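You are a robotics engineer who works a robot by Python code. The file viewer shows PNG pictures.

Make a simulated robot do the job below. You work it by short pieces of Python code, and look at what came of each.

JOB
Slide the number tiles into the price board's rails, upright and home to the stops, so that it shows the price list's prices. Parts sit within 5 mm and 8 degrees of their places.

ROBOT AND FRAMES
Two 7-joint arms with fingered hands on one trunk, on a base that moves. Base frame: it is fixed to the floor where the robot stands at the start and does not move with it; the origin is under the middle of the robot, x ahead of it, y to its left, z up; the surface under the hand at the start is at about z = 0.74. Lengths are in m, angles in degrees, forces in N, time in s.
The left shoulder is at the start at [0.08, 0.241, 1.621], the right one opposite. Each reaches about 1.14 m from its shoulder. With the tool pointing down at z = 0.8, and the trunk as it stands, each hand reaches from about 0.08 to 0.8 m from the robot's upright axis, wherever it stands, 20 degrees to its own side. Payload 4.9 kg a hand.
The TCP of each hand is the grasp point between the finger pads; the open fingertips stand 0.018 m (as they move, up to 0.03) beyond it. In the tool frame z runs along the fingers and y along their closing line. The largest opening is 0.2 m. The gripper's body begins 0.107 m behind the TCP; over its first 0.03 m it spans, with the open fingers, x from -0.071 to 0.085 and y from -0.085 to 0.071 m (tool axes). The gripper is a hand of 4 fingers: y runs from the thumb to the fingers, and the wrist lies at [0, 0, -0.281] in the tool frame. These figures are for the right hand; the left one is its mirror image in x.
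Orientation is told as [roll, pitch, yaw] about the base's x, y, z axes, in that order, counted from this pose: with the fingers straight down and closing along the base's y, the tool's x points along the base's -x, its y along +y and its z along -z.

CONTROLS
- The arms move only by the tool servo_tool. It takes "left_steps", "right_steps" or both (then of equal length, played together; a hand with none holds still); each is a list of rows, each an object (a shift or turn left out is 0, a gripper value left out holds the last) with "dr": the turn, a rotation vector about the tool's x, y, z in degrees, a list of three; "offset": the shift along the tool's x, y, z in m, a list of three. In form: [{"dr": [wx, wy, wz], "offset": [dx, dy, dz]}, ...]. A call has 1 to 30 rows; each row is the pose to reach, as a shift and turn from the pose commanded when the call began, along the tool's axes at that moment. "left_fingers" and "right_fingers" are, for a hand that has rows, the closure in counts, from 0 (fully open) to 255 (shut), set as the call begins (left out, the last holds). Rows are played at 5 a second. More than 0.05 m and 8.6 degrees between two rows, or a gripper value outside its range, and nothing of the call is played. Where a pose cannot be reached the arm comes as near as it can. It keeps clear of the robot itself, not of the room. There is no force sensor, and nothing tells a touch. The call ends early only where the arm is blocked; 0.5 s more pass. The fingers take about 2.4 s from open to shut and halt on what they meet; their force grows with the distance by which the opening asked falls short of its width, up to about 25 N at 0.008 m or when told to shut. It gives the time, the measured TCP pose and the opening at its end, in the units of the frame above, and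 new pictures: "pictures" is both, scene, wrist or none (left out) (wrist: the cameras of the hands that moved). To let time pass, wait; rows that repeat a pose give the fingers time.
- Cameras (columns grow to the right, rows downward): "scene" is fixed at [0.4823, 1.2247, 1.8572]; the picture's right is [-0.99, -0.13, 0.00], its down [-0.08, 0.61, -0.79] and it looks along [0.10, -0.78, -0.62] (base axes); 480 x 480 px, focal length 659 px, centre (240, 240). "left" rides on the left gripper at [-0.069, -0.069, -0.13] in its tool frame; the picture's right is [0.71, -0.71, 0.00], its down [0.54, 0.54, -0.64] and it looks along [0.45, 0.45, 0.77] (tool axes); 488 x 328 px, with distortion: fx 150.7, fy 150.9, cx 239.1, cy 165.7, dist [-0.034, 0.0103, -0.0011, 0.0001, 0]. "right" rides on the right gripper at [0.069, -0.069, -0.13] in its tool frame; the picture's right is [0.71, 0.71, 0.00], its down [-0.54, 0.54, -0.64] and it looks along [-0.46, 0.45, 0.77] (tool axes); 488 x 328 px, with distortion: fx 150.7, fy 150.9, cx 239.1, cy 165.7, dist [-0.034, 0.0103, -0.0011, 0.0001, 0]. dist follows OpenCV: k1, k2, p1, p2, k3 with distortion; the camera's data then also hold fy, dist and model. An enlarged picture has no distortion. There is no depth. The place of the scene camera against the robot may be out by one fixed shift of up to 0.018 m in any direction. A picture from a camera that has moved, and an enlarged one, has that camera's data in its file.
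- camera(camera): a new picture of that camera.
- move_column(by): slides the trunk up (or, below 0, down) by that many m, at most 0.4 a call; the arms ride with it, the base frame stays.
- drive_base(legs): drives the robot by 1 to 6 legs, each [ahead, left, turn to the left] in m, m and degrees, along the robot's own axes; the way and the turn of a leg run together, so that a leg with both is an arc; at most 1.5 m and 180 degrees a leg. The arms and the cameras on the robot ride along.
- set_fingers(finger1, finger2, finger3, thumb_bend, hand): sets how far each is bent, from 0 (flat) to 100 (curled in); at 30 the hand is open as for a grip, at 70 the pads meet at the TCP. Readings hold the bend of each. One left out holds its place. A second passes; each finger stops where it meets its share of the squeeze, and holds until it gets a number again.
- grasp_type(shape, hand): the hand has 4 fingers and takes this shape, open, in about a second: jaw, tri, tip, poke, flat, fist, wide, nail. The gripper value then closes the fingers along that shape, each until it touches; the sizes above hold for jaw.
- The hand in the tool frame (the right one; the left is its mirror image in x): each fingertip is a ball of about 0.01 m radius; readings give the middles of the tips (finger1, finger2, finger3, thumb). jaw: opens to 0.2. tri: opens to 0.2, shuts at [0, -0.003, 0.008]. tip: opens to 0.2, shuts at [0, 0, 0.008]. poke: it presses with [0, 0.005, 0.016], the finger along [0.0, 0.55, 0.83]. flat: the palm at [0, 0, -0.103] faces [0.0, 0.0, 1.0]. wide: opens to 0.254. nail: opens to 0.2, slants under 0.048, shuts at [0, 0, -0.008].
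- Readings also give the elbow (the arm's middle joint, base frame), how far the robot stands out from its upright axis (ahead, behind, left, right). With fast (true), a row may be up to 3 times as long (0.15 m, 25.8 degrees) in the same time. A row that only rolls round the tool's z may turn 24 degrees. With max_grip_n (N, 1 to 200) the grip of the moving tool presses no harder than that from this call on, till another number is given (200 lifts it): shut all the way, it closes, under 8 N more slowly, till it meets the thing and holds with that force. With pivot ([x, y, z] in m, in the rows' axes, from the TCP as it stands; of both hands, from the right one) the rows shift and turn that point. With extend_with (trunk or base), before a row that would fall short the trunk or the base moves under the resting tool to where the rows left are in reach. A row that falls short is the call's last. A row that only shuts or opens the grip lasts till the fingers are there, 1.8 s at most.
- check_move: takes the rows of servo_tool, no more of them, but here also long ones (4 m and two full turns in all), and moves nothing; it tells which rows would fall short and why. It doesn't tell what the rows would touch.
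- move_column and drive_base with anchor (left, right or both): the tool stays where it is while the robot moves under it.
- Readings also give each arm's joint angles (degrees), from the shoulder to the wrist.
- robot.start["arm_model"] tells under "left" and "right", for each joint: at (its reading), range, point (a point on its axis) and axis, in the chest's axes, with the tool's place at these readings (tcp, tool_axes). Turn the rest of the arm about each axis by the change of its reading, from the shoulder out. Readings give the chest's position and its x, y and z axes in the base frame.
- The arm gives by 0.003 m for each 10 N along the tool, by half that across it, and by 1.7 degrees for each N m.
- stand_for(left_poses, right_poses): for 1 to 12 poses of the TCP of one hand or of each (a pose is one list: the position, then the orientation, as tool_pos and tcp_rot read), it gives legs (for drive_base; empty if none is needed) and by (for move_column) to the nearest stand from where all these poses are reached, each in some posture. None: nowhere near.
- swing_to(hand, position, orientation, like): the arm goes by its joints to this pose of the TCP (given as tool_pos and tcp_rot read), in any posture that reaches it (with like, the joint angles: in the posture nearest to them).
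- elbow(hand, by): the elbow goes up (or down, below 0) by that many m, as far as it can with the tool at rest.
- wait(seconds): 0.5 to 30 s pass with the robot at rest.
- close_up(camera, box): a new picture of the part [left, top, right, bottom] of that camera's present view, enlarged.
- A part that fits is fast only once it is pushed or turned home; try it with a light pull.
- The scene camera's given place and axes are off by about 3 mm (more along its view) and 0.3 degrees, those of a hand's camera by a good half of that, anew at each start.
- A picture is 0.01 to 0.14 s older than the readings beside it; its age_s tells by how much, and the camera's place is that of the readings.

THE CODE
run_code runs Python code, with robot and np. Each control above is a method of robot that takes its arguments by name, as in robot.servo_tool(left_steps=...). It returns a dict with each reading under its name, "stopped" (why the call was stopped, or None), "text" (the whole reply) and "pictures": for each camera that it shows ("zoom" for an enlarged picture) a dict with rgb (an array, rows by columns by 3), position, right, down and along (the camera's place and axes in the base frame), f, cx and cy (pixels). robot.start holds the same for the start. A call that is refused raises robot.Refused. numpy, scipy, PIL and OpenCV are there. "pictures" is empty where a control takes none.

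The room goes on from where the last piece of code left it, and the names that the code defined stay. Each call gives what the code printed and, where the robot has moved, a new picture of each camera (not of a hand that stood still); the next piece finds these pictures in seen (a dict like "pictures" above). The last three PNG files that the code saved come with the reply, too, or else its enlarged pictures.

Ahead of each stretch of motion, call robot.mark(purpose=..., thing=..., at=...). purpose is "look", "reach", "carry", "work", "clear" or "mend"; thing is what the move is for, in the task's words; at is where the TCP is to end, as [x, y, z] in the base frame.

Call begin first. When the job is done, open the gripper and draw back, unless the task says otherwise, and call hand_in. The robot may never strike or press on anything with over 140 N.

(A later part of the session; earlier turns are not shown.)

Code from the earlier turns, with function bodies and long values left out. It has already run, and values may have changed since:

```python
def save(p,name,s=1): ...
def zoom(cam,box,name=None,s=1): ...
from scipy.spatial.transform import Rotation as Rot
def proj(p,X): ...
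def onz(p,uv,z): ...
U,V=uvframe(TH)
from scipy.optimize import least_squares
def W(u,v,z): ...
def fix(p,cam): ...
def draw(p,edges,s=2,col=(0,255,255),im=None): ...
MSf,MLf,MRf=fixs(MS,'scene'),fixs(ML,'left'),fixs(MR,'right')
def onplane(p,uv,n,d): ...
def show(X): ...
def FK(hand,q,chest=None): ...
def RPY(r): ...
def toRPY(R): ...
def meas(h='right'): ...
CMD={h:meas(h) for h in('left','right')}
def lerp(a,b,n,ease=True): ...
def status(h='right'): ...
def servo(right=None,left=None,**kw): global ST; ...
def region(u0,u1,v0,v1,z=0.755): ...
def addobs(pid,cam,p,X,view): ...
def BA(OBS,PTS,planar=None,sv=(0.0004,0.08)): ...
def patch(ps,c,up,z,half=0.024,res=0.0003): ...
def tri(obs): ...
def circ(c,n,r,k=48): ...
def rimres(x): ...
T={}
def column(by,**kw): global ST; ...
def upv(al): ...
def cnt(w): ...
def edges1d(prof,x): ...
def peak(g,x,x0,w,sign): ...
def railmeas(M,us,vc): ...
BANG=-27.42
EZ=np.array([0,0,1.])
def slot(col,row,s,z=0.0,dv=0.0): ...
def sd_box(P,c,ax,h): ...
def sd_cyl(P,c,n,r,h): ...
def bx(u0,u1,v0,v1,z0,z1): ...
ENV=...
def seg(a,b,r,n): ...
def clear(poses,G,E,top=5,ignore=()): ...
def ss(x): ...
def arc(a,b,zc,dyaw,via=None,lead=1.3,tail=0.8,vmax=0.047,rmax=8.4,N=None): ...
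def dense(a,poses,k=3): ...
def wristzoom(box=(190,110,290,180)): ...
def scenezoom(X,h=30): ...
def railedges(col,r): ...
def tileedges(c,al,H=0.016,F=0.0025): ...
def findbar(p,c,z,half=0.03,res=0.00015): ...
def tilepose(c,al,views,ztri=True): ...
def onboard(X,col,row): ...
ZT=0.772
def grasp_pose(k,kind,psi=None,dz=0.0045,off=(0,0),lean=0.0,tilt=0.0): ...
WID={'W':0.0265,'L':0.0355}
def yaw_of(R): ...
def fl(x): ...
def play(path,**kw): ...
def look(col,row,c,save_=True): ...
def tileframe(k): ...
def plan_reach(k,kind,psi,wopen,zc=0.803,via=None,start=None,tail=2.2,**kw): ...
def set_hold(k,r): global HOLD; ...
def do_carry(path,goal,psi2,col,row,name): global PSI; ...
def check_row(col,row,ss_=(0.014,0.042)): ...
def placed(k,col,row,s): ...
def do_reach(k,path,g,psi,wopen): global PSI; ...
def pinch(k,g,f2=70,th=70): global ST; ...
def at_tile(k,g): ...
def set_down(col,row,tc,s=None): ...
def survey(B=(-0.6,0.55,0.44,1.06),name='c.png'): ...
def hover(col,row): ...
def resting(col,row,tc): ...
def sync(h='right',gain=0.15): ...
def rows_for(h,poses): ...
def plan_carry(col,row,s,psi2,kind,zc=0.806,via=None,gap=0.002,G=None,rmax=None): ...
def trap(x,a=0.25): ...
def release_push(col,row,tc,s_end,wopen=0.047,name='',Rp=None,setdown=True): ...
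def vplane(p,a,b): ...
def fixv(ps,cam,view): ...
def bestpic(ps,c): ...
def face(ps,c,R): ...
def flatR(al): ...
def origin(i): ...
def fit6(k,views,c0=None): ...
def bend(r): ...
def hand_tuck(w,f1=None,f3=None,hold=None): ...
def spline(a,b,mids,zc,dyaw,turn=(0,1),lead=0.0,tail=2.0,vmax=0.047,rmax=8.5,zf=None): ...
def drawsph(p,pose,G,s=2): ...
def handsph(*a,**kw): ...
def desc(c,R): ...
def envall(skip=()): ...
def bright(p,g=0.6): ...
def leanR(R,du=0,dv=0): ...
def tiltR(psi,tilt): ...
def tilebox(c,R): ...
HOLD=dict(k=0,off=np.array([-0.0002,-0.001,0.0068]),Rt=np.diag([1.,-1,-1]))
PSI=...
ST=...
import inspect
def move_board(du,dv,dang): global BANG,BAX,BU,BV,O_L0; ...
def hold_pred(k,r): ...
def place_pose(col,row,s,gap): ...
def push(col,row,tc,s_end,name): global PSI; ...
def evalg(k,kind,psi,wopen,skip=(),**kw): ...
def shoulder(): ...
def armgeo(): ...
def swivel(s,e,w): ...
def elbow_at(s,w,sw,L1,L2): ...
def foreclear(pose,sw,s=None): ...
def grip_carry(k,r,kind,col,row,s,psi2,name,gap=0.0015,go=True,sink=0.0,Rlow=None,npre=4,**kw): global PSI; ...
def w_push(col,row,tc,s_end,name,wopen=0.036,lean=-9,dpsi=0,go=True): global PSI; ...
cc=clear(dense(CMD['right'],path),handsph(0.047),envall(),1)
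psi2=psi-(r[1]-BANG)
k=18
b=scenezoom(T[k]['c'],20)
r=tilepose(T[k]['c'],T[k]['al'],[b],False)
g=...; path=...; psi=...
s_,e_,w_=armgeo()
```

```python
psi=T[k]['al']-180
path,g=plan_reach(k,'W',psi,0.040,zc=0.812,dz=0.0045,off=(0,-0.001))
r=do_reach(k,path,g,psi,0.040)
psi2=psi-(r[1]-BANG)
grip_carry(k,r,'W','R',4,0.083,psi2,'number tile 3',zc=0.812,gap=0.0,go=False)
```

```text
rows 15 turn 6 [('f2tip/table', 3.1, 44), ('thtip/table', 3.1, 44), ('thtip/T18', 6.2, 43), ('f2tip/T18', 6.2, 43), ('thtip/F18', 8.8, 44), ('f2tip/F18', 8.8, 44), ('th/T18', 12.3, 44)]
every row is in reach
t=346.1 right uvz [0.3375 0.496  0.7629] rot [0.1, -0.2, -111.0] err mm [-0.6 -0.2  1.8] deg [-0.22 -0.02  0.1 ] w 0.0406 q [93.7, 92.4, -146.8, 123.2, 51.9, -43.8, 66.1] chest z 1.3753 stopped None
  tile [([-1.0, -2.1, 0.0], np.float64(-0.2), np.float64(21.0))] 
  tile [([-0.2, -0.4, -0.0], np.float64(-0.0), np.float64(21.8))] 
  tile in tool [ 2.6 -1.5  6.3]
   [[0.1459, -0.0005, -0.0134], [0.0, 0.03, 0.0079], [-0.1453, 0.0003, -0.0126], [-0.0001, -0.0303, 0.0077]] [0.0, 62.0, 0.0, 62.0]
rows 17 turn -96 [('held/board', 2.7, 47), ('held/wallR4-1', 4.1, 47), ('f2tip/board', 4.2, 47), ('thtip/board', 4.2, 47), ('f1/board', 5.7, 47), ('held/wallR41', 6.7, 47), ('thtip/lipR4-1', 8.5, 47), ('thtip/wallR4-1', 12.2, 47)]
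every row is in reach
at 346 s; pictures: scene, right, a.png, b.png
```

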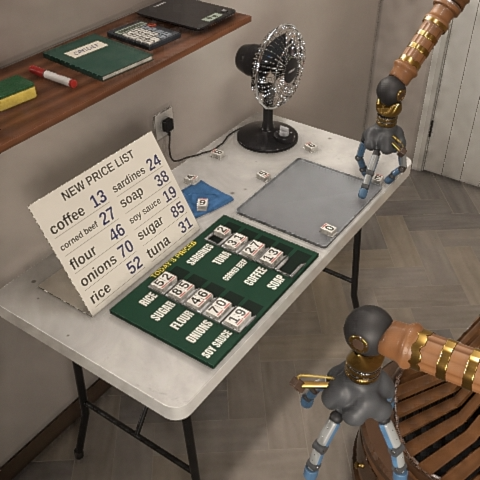

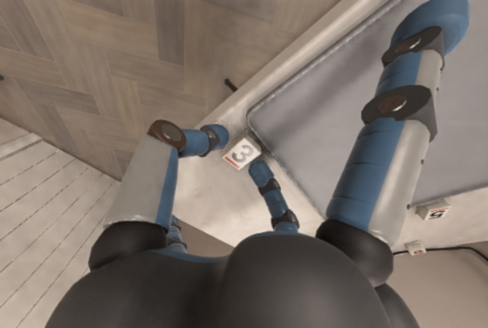

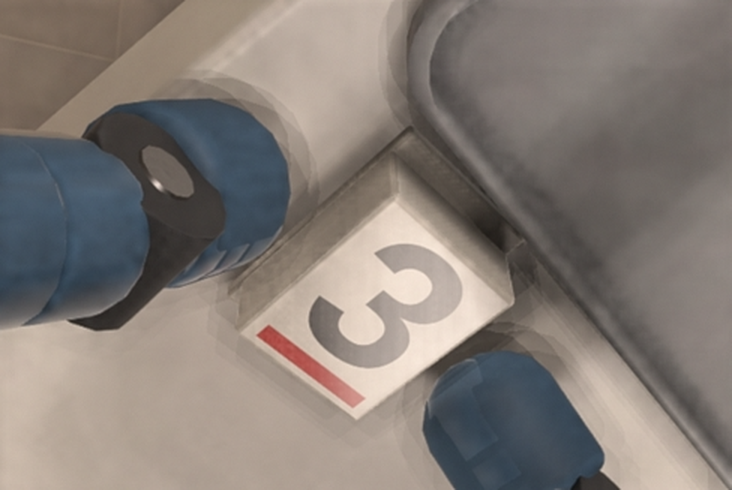

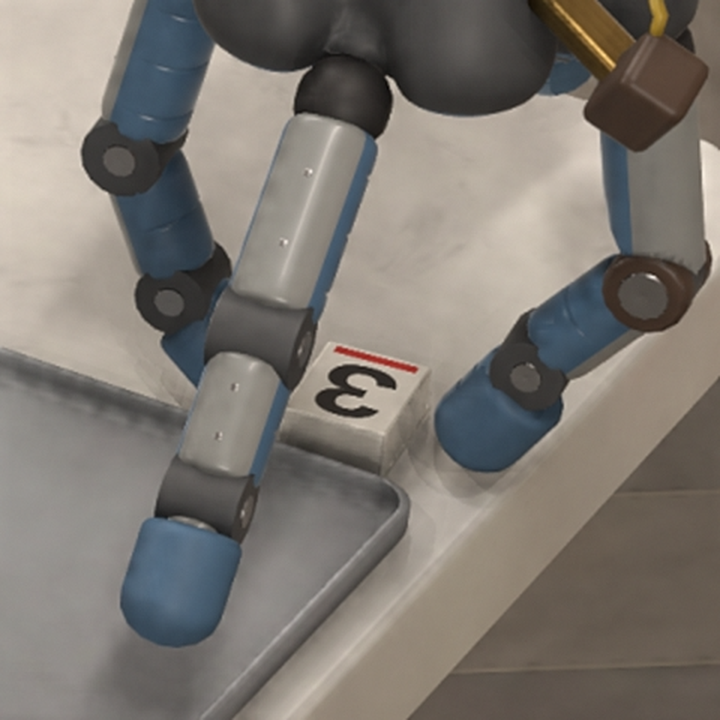

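```python
def grip_carry(k,r,kind,col,row,s,psi2,name,gap=0.0015,go=True,sink=0.0,Rlow=None,npre=4,away=None,**kw):
    global PSI
    hold_pred(k,r)
    c0=CMD['right']; zoff=c0[0][2]-r[0][2]; HOLD['off'][2]=0.5*(HOLD['off'][2]+zoff)-sink
    low=(c0[0]-EZ*sink,c0[1] if Rlow is None else Rlow); CMD['right']=low if away is None else (low[0]+away,low[1]); out=[CMD['right']] if away is not None else []
    path,goal,psi2=plan_carry(col,row,s,psi2,kind,gap=gap,G=handsph(WID[kind],(0.116,0.006),hold=kind),**kw)
    CMD['right']=c0
    if not go: return
    robot.mark(purpose='carry',thing=name,at=fl(goal[0]))
    pre=([low]*npre if (sink or Rlow is not None) else [c0])+out; f=cnt(WID[kind]-0.008)
    if len(pre)+len(path)<=30: play(pre+path,right_fingers=f)
    else: servo(right=pre+path[:4],right_fingers=f); play(path[4:])
    PSI=psi2
    print('  ',ST['right_fingertips'],ST['right_bend'])
    return hover(col,row)
rh=grip_carry(k,r,'W','R',4,0.083,psi2,'number tile 3',zc=0.812,gap=0.0,sink=0.0004,npre=3,away=U*0.006+EZ*0.0015,go=True)
```

```text
rows 17 turn -96 [('held/board', 2.3, 47), ('f2tip/board', 3.8, 47), ('thtip/board', 3.8, 47), ('held/wallR4-1', 4.0, 47), ('f1/board', 5.3, 47), ('held/wallR41', 6.6, 47), ('thtip/lipR4-1', 8.3, 47), ('thtip/wallR4-1', 12.0, 47)]
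every row is in reach
t=352.2 right uvz [-0.1284  0.4967  0.7765] rot [-0.1, 0.4, 152.8] err mm [ 0.4 -0.2 -0.5] deg [-0.09 -0.4  -0.17] w 0.0271 q [59.2, 35.0, -102.8, 113.9, 34.7, -102.2, 171.9] chest z 1.3744 stopped None
   [[0.1163, 0.0, 0.0055], [0.0001, 0.021, 0.006], [-0.1155, -0.0002, 0.0051], [-0.0001, -0.0218, 0.0075]] [26.0, 66.0, 25.0, 64.0]
  tile [([-2.2, -1.1, 0.9], np.float64(-0.4), np.float64(22.3)), ([-0.6, -1.6, 0.9], np.float64(0.2), np.float64(22.3))] z 0.7724 res [np.float64(2.1), np.float64(2.3)]
  tile [([-1.8, -1.6, 0.0], np.float64(-0.4), np.float64(22.3)), ([0.4, -1.1, -0.0], np.float64(0.2), np.float64(22.3))] 
  on board s,dv,z [82.3, -0.9, 771.5] angle -0.1
at 352 s; pictures: scene, right, a.png, b.png
```

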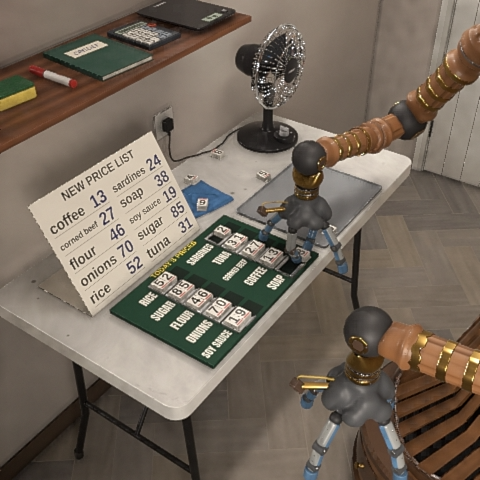

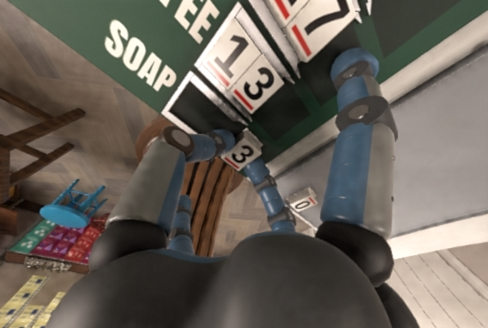

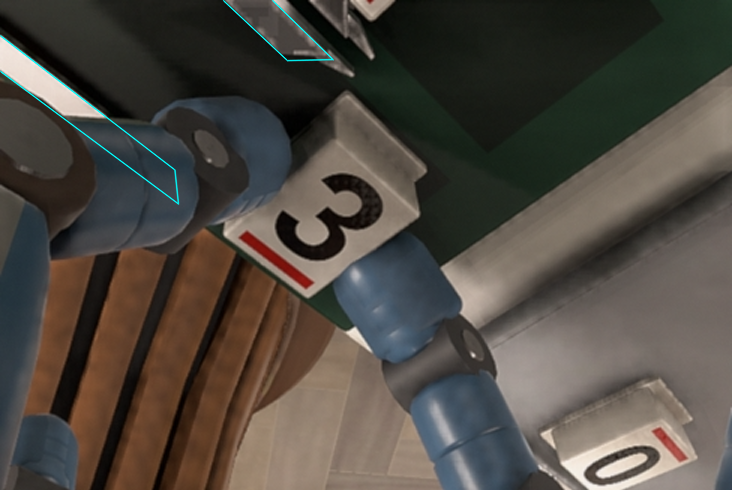

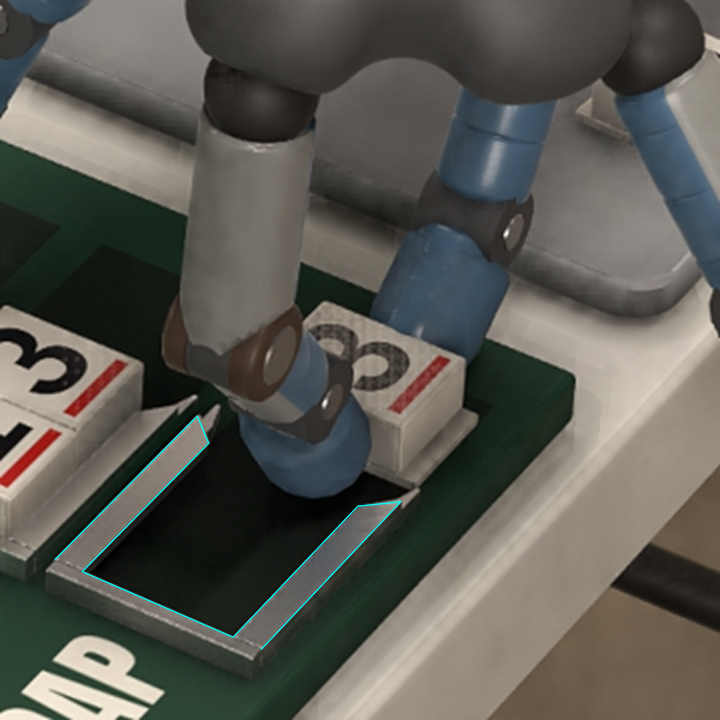

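```python
w_push('R',4,slot('R',4,0.0825,0.7722,-0.0011),0.047,'number tile 3',dpsi=3)
o=check_row('R',4,(0.047,))
placed(18,'R',4,float(onboard(o[0][0],'R',4)[0]))
B4=scenezoom(W(0.014,0.971,0.759),22); save(B4,'c.png',1.5)
```

```text
[('thtip/board', 3.3, 5), ('f2tip/board', 3.7, 2), ('f1/T10', 6.4, 13), ('thtip/stopR4', 6.8, 20), ('thtip/lipR4-1', 7.2, 6), ('f1/board', 8.3, 0)]
every row is in reach
t=355.6 right uvz [-0.1641  0.4974  0.8015] rot [0.7, 9.0, 156.1] err mm [ 0.2 -2.3 -1.2] deg [-0.21  0.08  0.05] w 0.0362 q [55.5, 19.7, -93.9, 116.0, 12.1, -110.3, 157.8] chest z 1.3754 stopped None
   [[0.1457, 0.0003, -0.0134], [0.0003, 0.0272, 0.0085], [-0.1457, -0.0001, -0.013], [0.001, -0.0274, 0.008]] [0.0, 63.0, 0.0, 63.0]
  tile [([1.0, -0.4, 0.0], np.float64(-1.2), np.float64(21.9))] 
  s,dv [48.  -0.4] angle -1.2
at 356 s; pictures: scene, right, a.png, b.png, c.png
```

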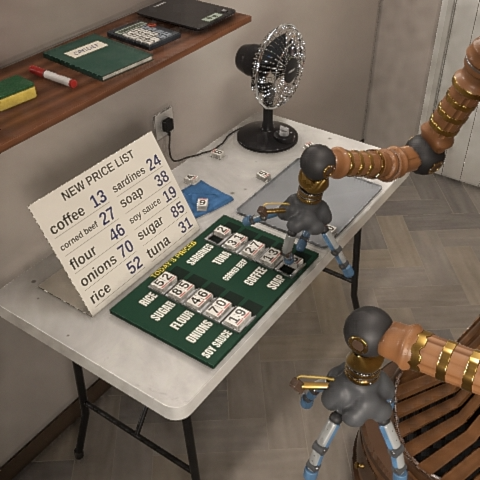

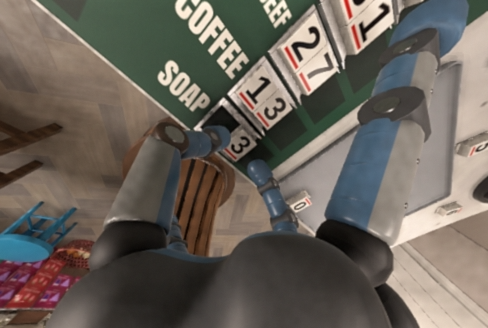

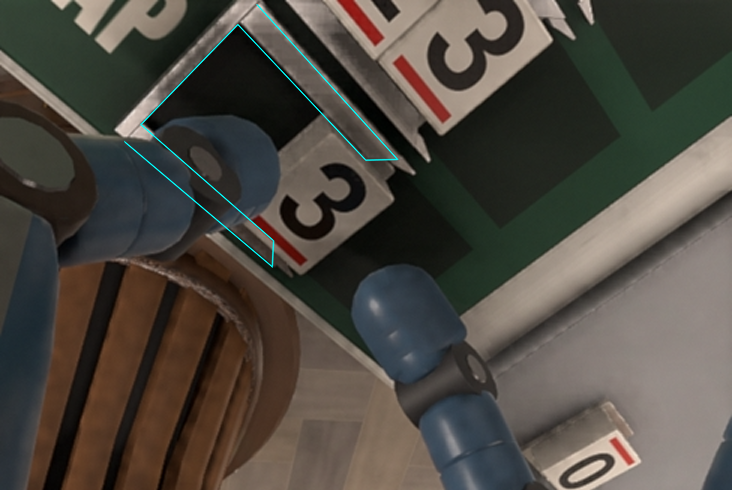

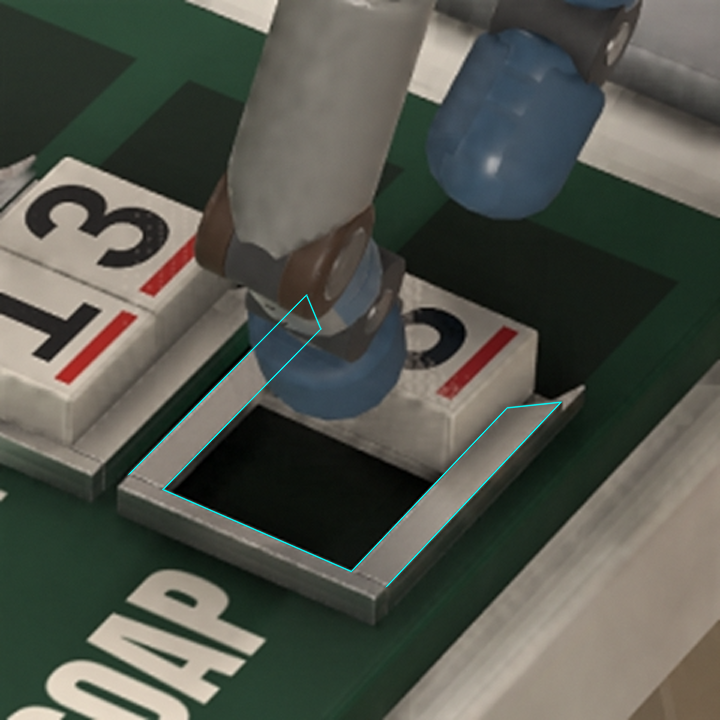

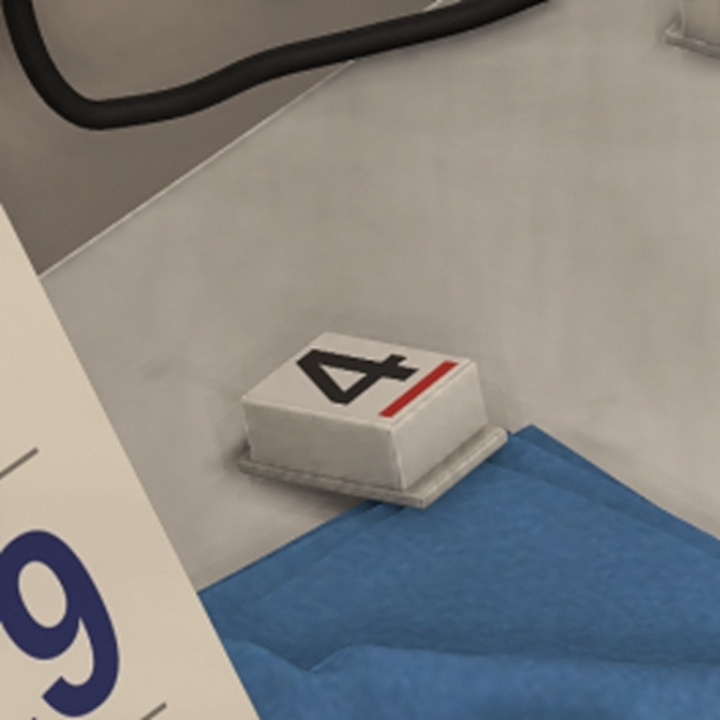

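```python
k=4
Pm=np.array([[-0.014,0.01775,0],[0.014,0.01775,0],[0.014,-0.01775,0],[-0.014,-0.01775,0],[-0.014,0.0215,-0.016],[-0.014,-0.0215,-0.016],[0.014,-0.0215,-0.016]])
px=np.array([(243,399),(326,331),(478,361),(393,428),(239,472),(424,507),(508,438)])/1.5
R0=tileframe(k); c0=W(0.014,0.971,0.759)
def res(x):
    R=Rot.from_rotvec(x[3:]).as_matrix()@R0; X=c0+x[:3]+Pm@R.T
    e=np.array([proj(B4,p) for p in X])-px
    far=[(c0+x[:3]+R@np.array([sx*0.014,0.0215,-0.016]))[2]-0.740 for sx in(-1,1)]
    return np.r_[e.ravel(),np.array(far)*3000]
s=least_squares(res,np.zeros(6)); R4=Rot.from_rotvec(s.x[3:]).as_matrix()@R0; c4=c0+s.x[:3]
print(show(c4),c4[2],'al',np.degrees(np.arctan2(R4[1,1],R4[0,1])),'roll',np.degrees(np.arcsin(R4[2,0])),'pitch',np.degrees(np.arcsin(R4[2,1])),res(s.x).round(1))
print([show(c4+R4@p) for p in Pm[4:]])
T[k].update(c=c4,R=R4,al=float(np.degrees(np.arctan2(R4[1,1],R4[0,1]))))
c6,R6=fit6(k,[B4])
for p in [(533,425),(200,592),(720,540)]: print(show(onz(B4,np.array(p)/1.5,0.742)))
```

```text
[0.011 0.969 0.759] 0.7590180116061314 al -24.039622389685462 roll -0.5027729765540162 pitch -8.576119897804906 [-1.6  0.3  0.3  0.4  0.5 -0.7  0.4  0.4  0.2 -0.6 -0.1  0.1  0.3  0.
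  0.3 -0.4]
[array([-0.005,  0.987,  0.74 ]), array([-0.002,  0.944,  0.747]), array([0.026, 0.946, 0.746])]
Traceback (most recent call last):
  File "code147", line 14, in <module>
    c6,R6=fit6(k,[B4])
          ~~~~^^^^^^^^
  File "code63", line 27, in fit6
    c0=T[k]['c'] if c0 is None else c0; R0_=tileframe(k); vs=[bestpic(v,c0) for v in views]; tp=TEMP[T[k]['d']]; n=len(vs)
                                                              ~~~~~~~^^^^^^
  File "code63", line 14, in bestpic
    return sorted(ps,key=m)[-4:]
           ~~~~~~^^^^^^^^^^
  File "code63", line 12, in m
    if (c-p['position'])@p['along']<0.01: return -1e9
          ~^^^^^^^^^^^^
TypeError: string indices must be integers, not 'str'
at 356 s; pictures: none, as the robot has not moved
```

```python
print(ST['trunk travel left (down, up)'],ST['stands out'])
for n in ('wall','shelf','table','card','cardfoot'): print(n,show(ENV[n][1]),ENV[n][3])
pics={n:v for n,v in globals().items() if isinstance(v,dict) and 'rgb' in v}
lists={n:len(v) for n,v in globals().items() if isinstance(v,(list,tuple)) and len(v) and isinstance(v[0],dict) and 'rgb' in v[0]}
print({n:show(v['position']).tolist() for n,v in pics.items() if abs(v['position'][2]-1.857)>0.1}); print(lists)
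Z=fix(zoom('scene',[140,90,310,190]),'scene'); save(Z,'a.png',2)
wr=robot.camera(camera='right')['pictures']['right']; save(wristzoom((360,150,488,300)),'b.png',2)
```

```text
[-0.393, 0.447] [0.665, 0.3, 0.718, 0.42]
wall [0.   1.14 1.  ] [1.   0.06 1.  ]
shelf [-0.315  0.98   1.235] [0.585 0.12  0.065]
table [-0.109  0.762  0.72 ] [0.6215 0.3025 0.02  ]
card [-0.376  0.877  0.875] [0.209 0.152 0.002]
cardfoot [-0.375  0.895  0.742] [0.21  0.095 0.002]
{'a': [0.015, 0.963, 0.952], 'fa': [0.374, 0.733, 1.193], 'fc': [0.374, 0.733, 1.193], 'fcf': [0.377, 0.733, 1.192], 'Lf': [-0.233, 0.619, 1.193], 'zc': [-0.233, 0.619, 1.193], 'faf': [0.377, 0.733, 1.192], 'ST2': [-0.419, 0.431, 0.907], 'w': [-0.097, 0.813, 0.924], 'Wv': [0.023, 0.929, 0.923]}
{'MS': 27, 'MR': 25, 'ML': 23, 'M': 8, 'MSf': 27, 'MLf': 23, 'MRf': 25, 'MS1': 14, 'MR1': 19, 'MR2': 36, 'Ms': 6, 'Mw': 24}
at 356 s; pictures: a.png, b.png
```

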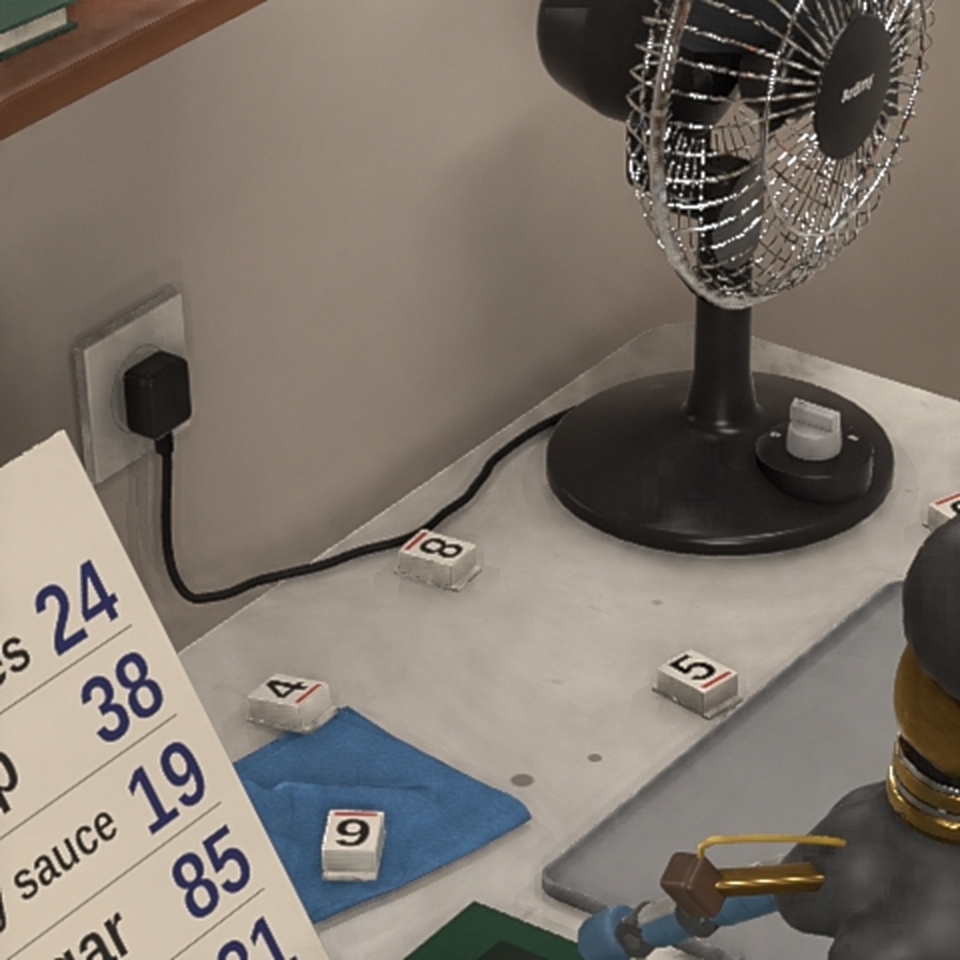

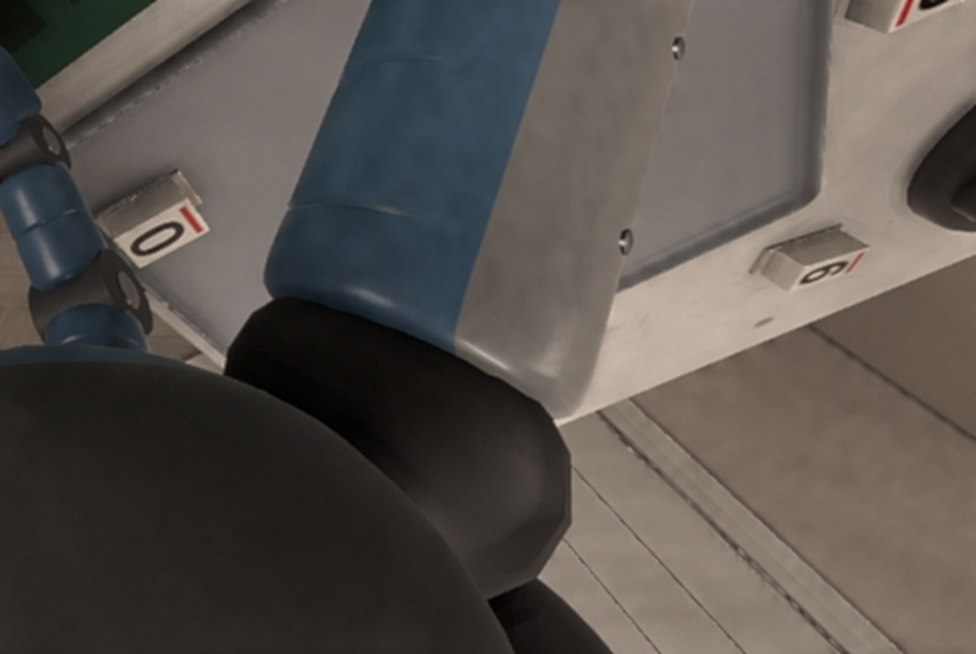

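```python
def ray(p,uv):
    d=p['along']+p['right']*(uv[0]-p['cx'])/p['f']+p['down']*(uv[1]-p['cy'])/p['f']; return p['position'],d/np.linalg.norm(d)
def onv(p,uv,v):
    o,d=ray(p,uv); t=(v-o@V)/(d@V); return o+d*t
print(Z['rgb'].shape)
for v in (1.06,1.08,1.10,1.12,1.15):
    P=[onv(Z,np.array(q)/2,v) for q in [(84,352),(182,291),(97,484)]]
    print(v,[show(x) for x in P],np.linalg.norm(P[0]-P[1]).round(3),np.linalg.norm(P[0]-P[2]).round(3),'plug',show(onv(Z,np.array((170,395))/2,v-0.025)))
Xp=onv(Z,np.array((160,395))/2,1.08)
for n in ('MRf','MLf','MR1','MR2','Mw'):
    L=globals()[n]; hits=[]
    for i,p in enumerate(L):
        if (Xp-p['position'])@p['along']>0.02:
            uv=proj(p,Xp); h,w=p['rgb'].shape[:2]
            if 0<uv[0]<w and 0<uv[1]<h: hits.append((i,uv.round(),p['rgb'].shape))
    print(n,show(L[0]['position']),hits)
for n in ('a','Wv','w','faf','Lf','ST2'):
    p=globals()[n]
    if (Xp-p['position'])@p['along']>0.02: print(n,proj(p,Xp).round(),p['rgb'].shape)
```

```text
(480, 480, 3)
1.06 [array([-0.027,  1.06 ,  0.953]), array([0.053, 1.06 , 0.954]), array([-0.027,  1.06 ,  0.875])] 0.08 0.078 plug [0.008 1.035 0.919]
1.08 [array([-0.006,  1.08 ,  0.937]), array([0.076, 1.08 , 0.938]), array([-0.005,  1.08 ,  0.858])] 0.081 0.079 plug [0.031 1.055 0.903]
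1.1 [array([0.016, 1.1  , 0.922]), array([0.099, 1.1  , 0.923]), array([0.017, 1.1  , 0.842])] 0.083 0.08 plug [0.054 1.075 0.887]
1.12 [array([0.038, 1.12 , 0.907]), array([0.122, 1.12 , 0.908]), array([0.038, 1.12 , 0.825])] 0.084 0.082 plug [0.077 1.095 0.871]
1.15 [array([0.07 , 1.15 , 0.884]), array([0.157, 1.15 , 0.885]), array([0.071, 1.15 , 0.8  ])] 0.086 0.084 plug [0.111 1.125 0.847]
MRf [0.374 0.733 1.193] [(8, array([189., 158.]), (327, 488, 3))]
MLf [-0.232  0.619  1.193] []
MR1 [0.002 0.639 1.186] []
MR2 [0.002 0.638 0.936] []
Mw [0.026 0.93  0.923] []
Wv [-11956.  -6269.] (328, 488, 3)
Traceback (most recent call last):
  File "code149", line 19, in <module>
    if (Xp-p['position'])@p['along']>0.02: print(n,proj(p,Xp).round(),p['rgb'].shape)
           ~^^^^^^^^^^^^
TypeError: 'int' object is not subscriptable
at 356 s; pictures: none, as the robot has not moved
```

```python
p8=MRf[8]; save(p8,'a.png',2)
```

```text
at 356 s; pictures: a.png
```

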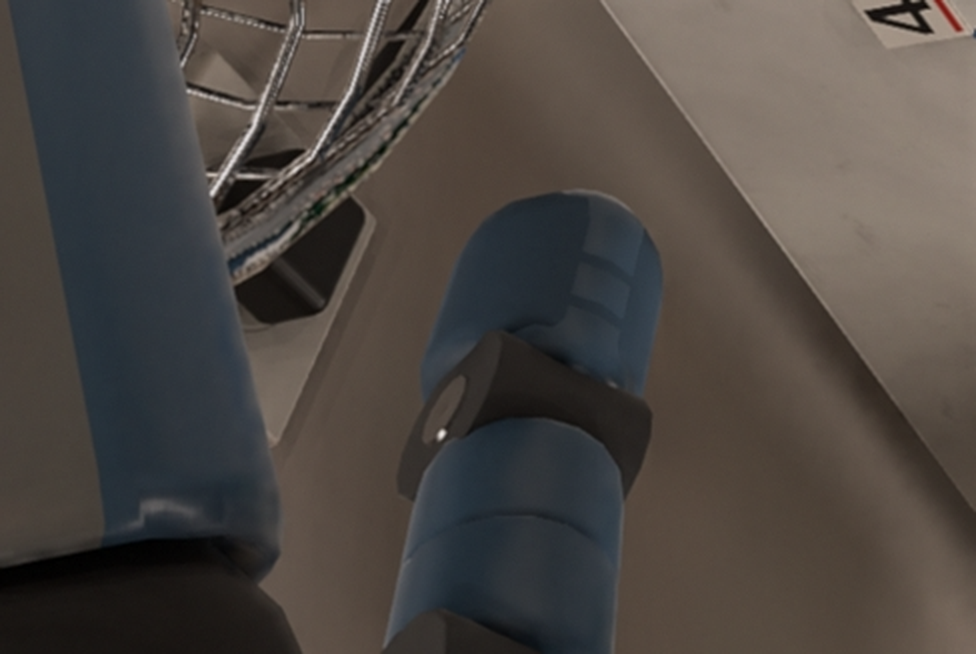

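```python
import linecache
src=None
for n,v in linecache.cache.items():
    if n.startswith('code') and len(v)>2:
        L=v[2]
        for i,l in enumerate(L):
            if l.startswith('def ray('):
                j=i+1
                while j<len(L) and L[j].startswith(' '): j+=1
                print(n,''.join(L[i:j]))
                if "return p['position']" not in ''.join(L[i:j]): src=''.join(L[i:j])
if src: exec(src,globals())
print(ray(Z,np.array([100.,100.])))
```

```text
code4 def ray(p,uv):
    uv=np.asarray(uv,float)
    x=(uv[...,0]-p['cx'])/p['f']; y=(uv[...,1]-p['cy'])/p.get('fy',p['f'])
    if 'dist' in p and p['dist'] is not None:
        k1,k2,p1,p2,k3=p['dist']; x0,y0=x.copy(),y.copy()
        for _ in range(20):
            r2=x*x+y*y; s=1+k1*r2+k2*r2**2+k3*r2**3
            x=(x0-(2*p1*x*y+p2*(r2+2*x*x)))/s; y=(y0-(p1*(r2+2*y*y)+2*p2*x*y))/s
    d=np.stack([x,y,np.ones_like(x)],-1)@axes(p).T
    return d/np.linalg.norm(d,axis=-1,keepdims=True)

code149 def ray(p,uv):
    d=p['along']+p['right']*(uv[0]-p['cx'])/p['f']+p['down']*(uv[1]-p['cy'])/p['f']; return p['position'],d/np.linalg.norm(d)

[ 0.21136853 -0.87934583 -0.4267016 ]
at 356 s; pictures: none, as the robot has not moved
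```

```python
def onv(p,uv,v):
    d=ray(p,uv); o=p['position']; return o+d*(v-o@V)/(d@V)
for a_,b_ in [((84,352),(274,445)),((97,484),(372,218)),((126,372),(325,312))]:
    X,e=tri([(Z,np.array(a_)/2),(p8,np.array(b_)/2)]); print(show(X),e)
```

```text
[0.034 1.117 0.91 ] [np.float64(0.4), np.float64(1.0)]
[0.035 1.117 0.828] [np.float64(0.4), np.float64(0.8)]
[0.054 1.101 0.888] [np.float64(5.6), np.float64(11.7)]
at 356 s; pictures: none, as the robot has not moved
```

```python
UVZ=np.stack([U,V,EZ],1)
ENV['wall']=('b',W(0,1.18,1.0),ENV['wall'][2],ENV['wall'][3])
ENV['plug']=('b',W(0.075,1.103,0.86),UVZ,np.array([0.024,0.022,0.036]))
ENV['cord2']=('b',W(0.075,1.10,0.79),UVZ,np.array([0.012,0.012,0.05]))
k=4; psi=T[k]['al']-90
def pose4(tilt,lean,depth):
    R=RPY([0,0,psi]); ex=np.cross(upv(T[4]['al']),EZ)
    R=Rot.from_rotvec(-ex*np.radians(tilt)).as_matrix()@R; R=Rot.from_rotvec(R[:,1]*np.radians(lean)).as_matrix()@R
    return c4-R4[:,2]*depth-R[:,2]*0.008,R
for lean in (0,2):
    g=pose4(7,lean,0.0025); w=g[0]-g[1][:,2]*0.281; print(show(w),np.linalg.norm(w-np.array([0.08,-0.241,1.175])))
    E=envall(); print(clear([g],handsph(0.046),E,8)); print(clear([g],handsph(0.0355,(0.116,0.006)),envall([4]),5))
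robot.mark(purpose='reach',thing='number tile 4',at=fl(g[0]))
column(-0.2,anchor='both')
s_,e_,w_=armgeo(); print(swivel(s_,e_,w_),show(e_),ST['left_elbow'],ST['stopped'])
```

```text
[-0.038  0.955  0.472] 1.0677010889556742
[('f1/table', -31.1, 0), ('th/table', -29.9, 0), ('f2/table', -29.2, 0), ('f1/cloth', -14.8, 0), ('f3/table', -2.7, 0), ('f1/F1', 1.0, 0), ('f1/T1', 1.2, 0), ('f2tip/table', 2.1, 0)]
[('th/table', -30.3, 0), ('f2/table', -29.8, 0), ('f1/table', -27.3, 0), ('f3/table', -20.0, 0), ('f1/cloth', -15.2, 0)]
[-0.034  0.964  0.471] 1.0741867121776145
[('th/table', -30.0, 0), ('f2/table', -29.1, 0), ('f1/table', -26.9, 0), ('f1/cloth', -11.4, 0), ('f3/table', -3.6, 0), ('f1/F1', 1.7, 0), ('f1/T1', 1.8, 0), ('f2tip/table', 2.1, 0)]
[('th/table', -30.4, 0), ('f2/table', -29.7, 0), ('f1/table', -27.1, 0), ('f3/table', -23.2, 0), ('f1/cloth', -12.2, 0)]
t=358.0 left uvz [-0.5842  0.1292  0.8041] rot [0.0, -0.2, 50.0] err mm [ 0.3  1.9 -0.9] deg [ -24.56 -168.93    8.5 ] w 0.1997 q [106.3, 66.0, -114.2, 131.0, 56.2, -88.9, 170.2] chest z 1.3132 stopped None
t=358.0 right uvz [-0.1646  0.4959  0.8026] rot [0.7, 9.0, 156.1] err mm [-0.9 -0.8  0.1] deg [166.12  24.37  30.4 ] w 0.0362 q [47.7, 30.9, -90.9, 121.4, 24.7, -115.4, 169.9] chest z 1.3132 stopped None
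115.82859644917568 [0.22 0.41 0.93] [0.0047, 0.6344, 1.1147] None
at 358 s; pictures: scene
```

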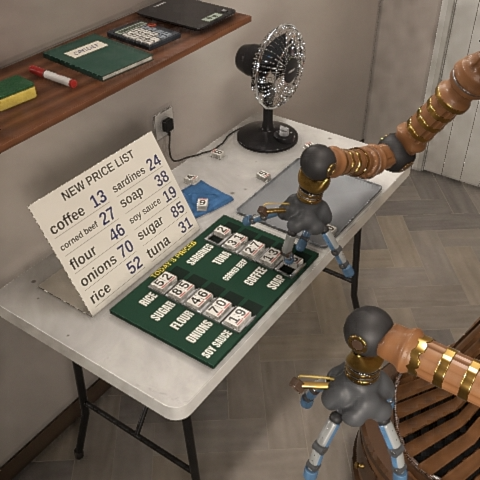

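```python
print(ST['text'][:700]); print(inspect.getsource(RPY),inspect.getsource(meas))
R0=np.diag([-1.,1.,-1.])
import types,dis
used={}
def names(co):
    out={i.argval for i in dis.get_instructions(co) if i.opname=='LOAD_GLOBAL'}
    for c_ in co.co_consts:
        if isinstance(c_,types.CodeType): out|=names(c_)
    return out
for n_,f_ in list(globals().items()):
    if isinstance(f_,types.FunctionType) and f_.__code__.co_filename.startswith('code'):
        for g_ in names(f_.__code__):
            if g_ in globals() and not callable(globals()[g_]) and not isinstance(globals()[g_],types.ModuleType): used.setdefault(g_,[]).append(n_)
print({a_:b_[:4] for a_,b_ in used.items()})
status('right'); status('left')
```

```text
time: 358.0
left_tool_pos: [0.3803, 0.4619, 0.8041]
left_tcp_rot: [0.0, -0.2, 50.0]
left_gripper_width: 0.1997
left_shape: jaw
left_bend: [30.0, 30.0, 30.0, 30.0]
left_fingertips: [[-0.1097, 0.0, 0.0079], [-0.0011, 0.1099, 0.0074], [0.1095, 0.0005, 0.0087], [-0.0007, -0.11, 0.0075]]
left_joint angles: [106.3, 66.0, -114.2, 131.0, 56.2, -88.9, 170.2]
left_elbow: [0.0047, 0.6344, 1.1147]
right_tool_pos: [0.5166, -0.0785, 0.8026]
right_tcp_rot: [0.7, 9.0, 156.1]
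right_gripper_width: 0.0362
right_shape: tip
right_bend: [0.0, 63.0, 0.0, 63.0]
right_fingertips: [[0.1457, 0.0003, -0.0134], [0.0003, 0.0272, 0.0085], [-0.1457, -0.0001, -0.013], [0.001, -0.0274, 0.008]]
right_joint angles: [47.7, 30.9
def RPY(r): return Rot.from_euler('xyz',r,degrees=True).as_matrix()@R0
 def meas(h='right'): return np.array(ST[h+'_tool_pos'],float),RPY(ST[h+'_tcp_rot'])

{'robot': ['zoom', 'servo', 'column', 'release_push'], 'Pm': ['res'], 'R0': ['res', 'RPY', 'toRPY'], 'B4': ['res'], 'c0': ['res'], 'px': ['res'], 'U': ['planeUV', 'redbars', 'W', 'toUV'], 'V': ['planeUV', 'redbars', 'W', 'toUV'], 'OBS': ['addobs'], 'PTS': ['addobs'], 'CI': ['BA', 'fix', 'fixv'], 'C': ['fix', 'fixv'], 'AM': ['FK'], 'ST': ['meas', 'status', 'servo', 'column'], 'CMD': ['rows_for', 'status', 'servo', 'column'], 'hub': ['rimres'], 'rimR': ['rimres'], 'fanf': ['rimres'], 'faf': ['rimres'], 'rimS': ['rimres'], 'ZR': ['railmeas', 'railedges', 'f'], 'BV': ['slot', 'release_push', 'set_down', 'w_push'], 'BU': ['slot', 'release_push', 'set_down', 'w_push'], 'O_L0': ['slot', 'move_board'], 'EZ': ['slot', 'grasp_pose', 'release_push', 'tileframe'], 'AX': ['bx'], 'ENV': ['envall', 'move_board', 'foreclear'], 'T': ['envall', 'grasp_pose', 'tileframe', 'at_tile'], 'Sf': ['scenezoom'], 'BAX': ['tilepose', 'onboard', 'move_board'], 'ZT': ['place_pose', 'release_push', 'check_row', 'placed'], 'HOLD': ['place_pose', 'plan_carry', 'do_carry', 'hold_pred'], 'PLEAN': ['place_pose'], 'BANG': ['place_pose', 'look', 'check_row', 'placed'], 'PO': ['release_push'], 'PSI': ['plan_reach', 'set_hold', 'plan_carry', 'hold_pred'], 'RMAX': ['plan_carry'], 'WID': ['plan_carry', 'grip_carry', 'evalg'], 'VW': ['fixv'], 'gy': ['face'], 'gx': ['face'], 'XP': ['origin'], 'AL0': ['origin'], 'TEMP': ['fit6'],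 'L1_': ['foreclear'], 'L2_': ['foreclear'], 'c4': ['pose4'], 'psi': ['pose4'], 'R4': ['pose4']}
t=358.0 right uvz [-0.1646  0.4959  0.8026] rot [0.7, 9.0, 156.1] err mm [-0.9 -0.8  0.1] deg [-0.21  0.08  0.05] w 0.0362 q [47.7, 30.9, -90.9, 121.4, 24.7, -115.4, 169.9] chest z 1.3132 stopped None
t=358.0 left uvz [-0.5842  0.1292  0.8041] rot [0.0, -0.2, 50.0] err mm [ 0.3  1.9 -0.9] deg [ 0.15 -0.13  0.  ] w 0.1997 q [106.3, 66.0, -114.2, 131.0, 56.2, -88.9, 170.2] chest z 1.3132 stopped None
at 358 s; pictures: none, as the robot has not moved
```

```python
print(ST['text'][700:])
print([(j['range']) for j in robot.start['arm_model']['right']['joints']] if 'joints' in robot.start['arm_model']['right'] else robot.start['arm_model']['right'])
T[4].update(c=c4,R=R4)
for tilt,lean in ((7,0),(7,2),(7,-2),(5,0),(4,0),(0,0)):
    g=pose4(tilt,lean,0.0025); w=g[0]-g[1][:,2]*0.281; print(tilt,lean,show(w),[round(float(np.linalg.norm(w-np.array([0.08,-0.241,z]))),3) for z in (1.313,1.25,1.2,1.175)])
    E=envall(); print('  ',clear([g],handsph(0.046),E,8)); print('  ',clear([g],handsph(0.0355,(0.116,0.006)),envall([4]),5))
```

```text
, -90.9, 121.4, 24.7, -115.4, 169.9]
right_elbow: [0.2656, -0.3823, 0.9302]
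right hand out of reach, approached as far as the arm can: row 1
trunk travel left (down, up): [-0.331, 0.509]
robot x, y, heading: [-0.0018, -0.0007, 0.1]
stands out: [0.664, 0.3, 0.731, 0.466]
chest position: [0.0023, 0.0027, 1.3132]
chest axes: [[1.0, 0.0, -0.0025], [0.0, 1.0, -0.0015], [0.0025, 0.0015, 1.0]]
{'at': [44.18, 20.39, -9.08, 94.09, 3.5, -114.06, -124.22], 'range': [[-107.0, 107.0], [-66.0, 124.0], [-147.0, 147.0], [2.0, 147.0], [-164.0, 164.0], [-115.0, 115.0], [-172.0, 172.0]], 'point': [[0.0738, -0.2378, 0.1112], [0.0742, -0.238, 0.0009], [0.1081, -0.2708, -0.1247], [0.2194, -0.3693, -0.4033], [0.3315, -0.4487, -0.3863], [0.5427, -0.5926, -0.2702], [0.5432, -0.5928, -0.3401]], 'axis': [[0.0036, -0.0018, -1.0], [-0.697, -0.7171, -0.0012], [0.2533, -0.2446, -0.936], [-0.5824, -0.8111, 0.0544], [0.7524, -0.5125, 0.4137], [-0.5626, -0.8268, -0.0011], [0.006, -0.0027, -1.0]], 'slides': [False, False, False, False, False, False, False], 'tcp': [0.5444, -0.5934, -0.5509], 'tool_axes': [[-1.0, 0.0001, -0.006], [0.0001, 1.0, -0.0027], [0.006, -0.0027, -1.0]]}
7 0 [0.009 1.003 1.043] [0.882, 0.865, 0.854, 0.85]
   [('f2tip/table', 2.5, 0), ('thtip/cloth', 5.1, 0), ('thtip/T4', 5.2, 0), ('f2tip/T4', 5.2, 0), ('thtip/F4', 5.2, 0), ('f2tip/F4', 6.5, 0), ('thtip/table', 10.6, 0), ('th/T4', 11.6, 0)]
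   [('f1/cloth', 2.5, 0), ('f2tip/table', 3.2, 0), ('thtip/cloth', 4.4, 0), ('f1/table', 8.0, 0), ('f3/table', 8.0, 0)]
7 2 [0.019 1.004 1.043] [0.881, 0.864, 0.853, 0.849]
   [('f2tip/table', 2.5, 0), ('thtip/cloth', 5.1, 0), ('thtip/T4', 5.2, 0), ('f2tip/T4', 5.2, 0), ('thtip/F4', 5.2, 0), ('f2tip/F4', 6.5, 0), ('thtip/table', 10.6, 0), ('f3/T13', 11.0, 0)]
   [('f2tip/table', 3.2, 0), ('f3/table', 4.0, 0), ('thtip/cloth', 4.4, 0), ('f1/cloth', 6.5, 0), ('thtip/table', 9.9, 0)]
7 -2 [-1.000e-03  1.003e+00  1.043e+00] [0.884, 0.867, 0.856, 0.852]
   [('f2tip/table', 2.5, 0), ('thtip/cloth', 5.1, 0), ('thtip/T4', 5.2, 0), ('f2tip/T4', 5.2, 0), ('thtip/F4', 5.2, 0), ('f2tip/F4', 6.5, 0), ('thtip/table', 10.6, 0), ('th/T4', 11.6, 0)]
   [('f1/cloth', -1.5, 0), ('f2tip/table', 3.2, 0), ('f1/table', 4.0, 0), ('thtip/cloth', 4.4, 0), ('thtip/table', 9.9, 0)]
5 0 [0.009 0.993 1.044] [0.872, 0.855, 0.844, 0.84]
   [('f2tip/table', 3.7, 0), ('thtip/cloth', 3.9, 0), ('thtip/F4', 4.5, 0), ('f2tip/T4', 5.1, 0), ('thtip/T4', 5.1, 0), ('f2tip/F4', 7.3, 0), ('thtip/table', 9.4, 0), ('th/T4', 11.5, 0)]
   [('f1/cloth', 2.5, 0), ('thtip/cloth', 3.5, 0), ('f2tip/table', 4.1, 0), ('f1/table', 8.0, 0), ('f3/table', 8.0, 0)]
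4 0 [0.009 0.988 1.045] [0.868, 0.85, 0.84, 0.835]
   [('thtip/cloth', 3.3, 0), ('thtip/F4', 4.1, 0), ('f2tip/table', 4.2, 0), ('thtip/T4', 5.1, 0), ('f2tip/T4', 5.1, 0), ('f2tip/F4', 7.7, 0), ('thtip/table', 8.8, 0), ('th/T4', 11.4, 0)]
   [('f1/cloth', 2.5, 0), ('thtip/cloth', 3.0, 0), ('f2tip/table', 4.6, 0), ('f1/table', 8.0, 0), ('f3/table', 8.0, 0)]
0 0 [0.011 0.968 1.046] [0.848, 0.831, 0.82, 0.815]
   [('thtip/cloth', 1.0, 0), ('thtip/F4', 2.6, 0), ('thtip/T4', 4.8, 0), ('f2tip/T4', 5.0, 0), ('f2tip/table', 6.5, 0), ('thtip/table', 6.5, 0), ('f2tip/F4', 9.3, 0), ('th/T4', 11.3, 0)]
   [('thtip/cloth', 1.0, 0), ('f1/cloth', 2.5, 0), ('f2tip/table', 6.5, 0), ('thtip/table', 6.5, 0), ('f1/table', 8.0, 0)]
at 358 s; pictures: none, as the robot has not moved
```

```python
psi=T[4]['al']-90
g=pose4(6,1,0.0025); hv=(np.r_[g[0][:2],0.797]-V*0.006,RPY([0,0,psi]))
path=arc(CMD['right'],hv,0.812,psi-PSI,via=W(0.0,0.72,0.8),lead=0.0,tail=0.8)
print(len(path),clear(dense(CMD['right'],path),handsph(0.046),envall(),8))
print(robot.check_move(right_steps=rows_for('right',path))['text'].split('\n')[0])
for sw in (60,90,116): print([foreclear(p,sw) for p in path[::4]])
```

```text
16 [('thtip/T18', 18.2, 3), ('thtip/T22', 20.6, 6), ('f2tip/T18', 21.1, 0), ('f2tip/T4', 24.1, 47), ('thtip/T4', 24.4, 47), ('body/shelf', 25.3, 35), ('thtip/T6', 26.9, 4), ('thtip/stopR4', 27.8, 0)]
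every row is in reach
[(308, array([0.127, 0.625, 1.344]), 0.493), (251, array([0.289, 0.614, 1.348]), 0.515), (167, array([0.333, 0.601, 1.335]), 0.625), (127, array([0.251, 0.622, 1.288]), 0.781)]
[(204, array([0.221, 0.608, 1.187]), 0.493), (223, array([0.365, 0.569, 1.191]), 0.515), (150, array([0.385, 0.56 , 1.195]), 0.625), (101, array([0.281, 0.601, 1.198]), 0.781)]
[(256, array([0.254, 0.534, 1.049]), 0.493), (260, array([0.365, 0.494, 1.053]), 0.515), (158, array([0.368, 0.507, 1.072]), 0.625), (98, array([0.267, 0.574, 1.119]), 0.781)]
at 358 s; pictures: scene
```

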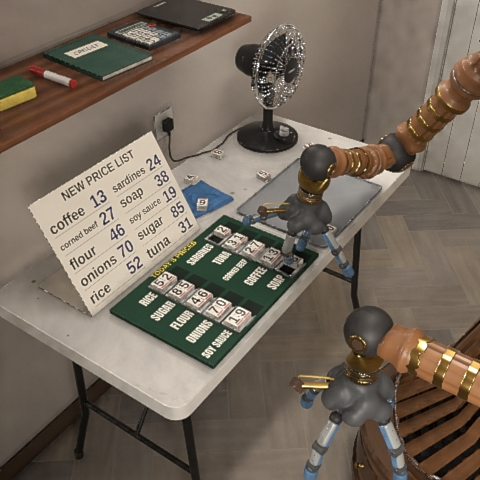

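```python
path=arc(CMD['right'],hv,0.809,psi-PSI,via=W(0.0,0.72,0.8),lead=0.0,tail=0.8)
robot.mark(purpose='reach',thing='number tile 4',at=fl(g[0]))
play(path,right_fingers=cnt(0.046)); PSI=psi
s_,e_,w_=armgeo(); print(swivel(s_,e_,w_),show(e_),np.linalg.norm(w_-s_))
A4=wristzoom((190,80,300,170)); save(A4,'a.png',2); B4b=scenezoom(c4,22); save(B4b,'b.png',1.5)
tilepose(c4,T[4]['al'],[A4,B4])
```

```text
t=362.2 right uvz [0.0109 0.9612 0.7986] rot [0.1, -0.2, -114.0] err mm [-1.7  0.5  1.6] deg [-0.22 -0.01  0.04] w 0.0464 q [37.1, 69.7, -82.6, 44.6, 70.3, -80.4, 32.1] chest z 1.3125 stopped None
103.56540730520481 [0.213 0.603 1.163] 0.8312627406731312
  tile [([0.4, 1.1, 2.1], np.float64(-0.8), np.float64(22.3)), ([0.5, 0.9, 2.1], np.float64(-0.7), np.float64(22.1))] z 0.7611 res [np.float64(0.4), np.float64(0.5)]
at 362 s; pictures: scene, right, a.png, b.png
```

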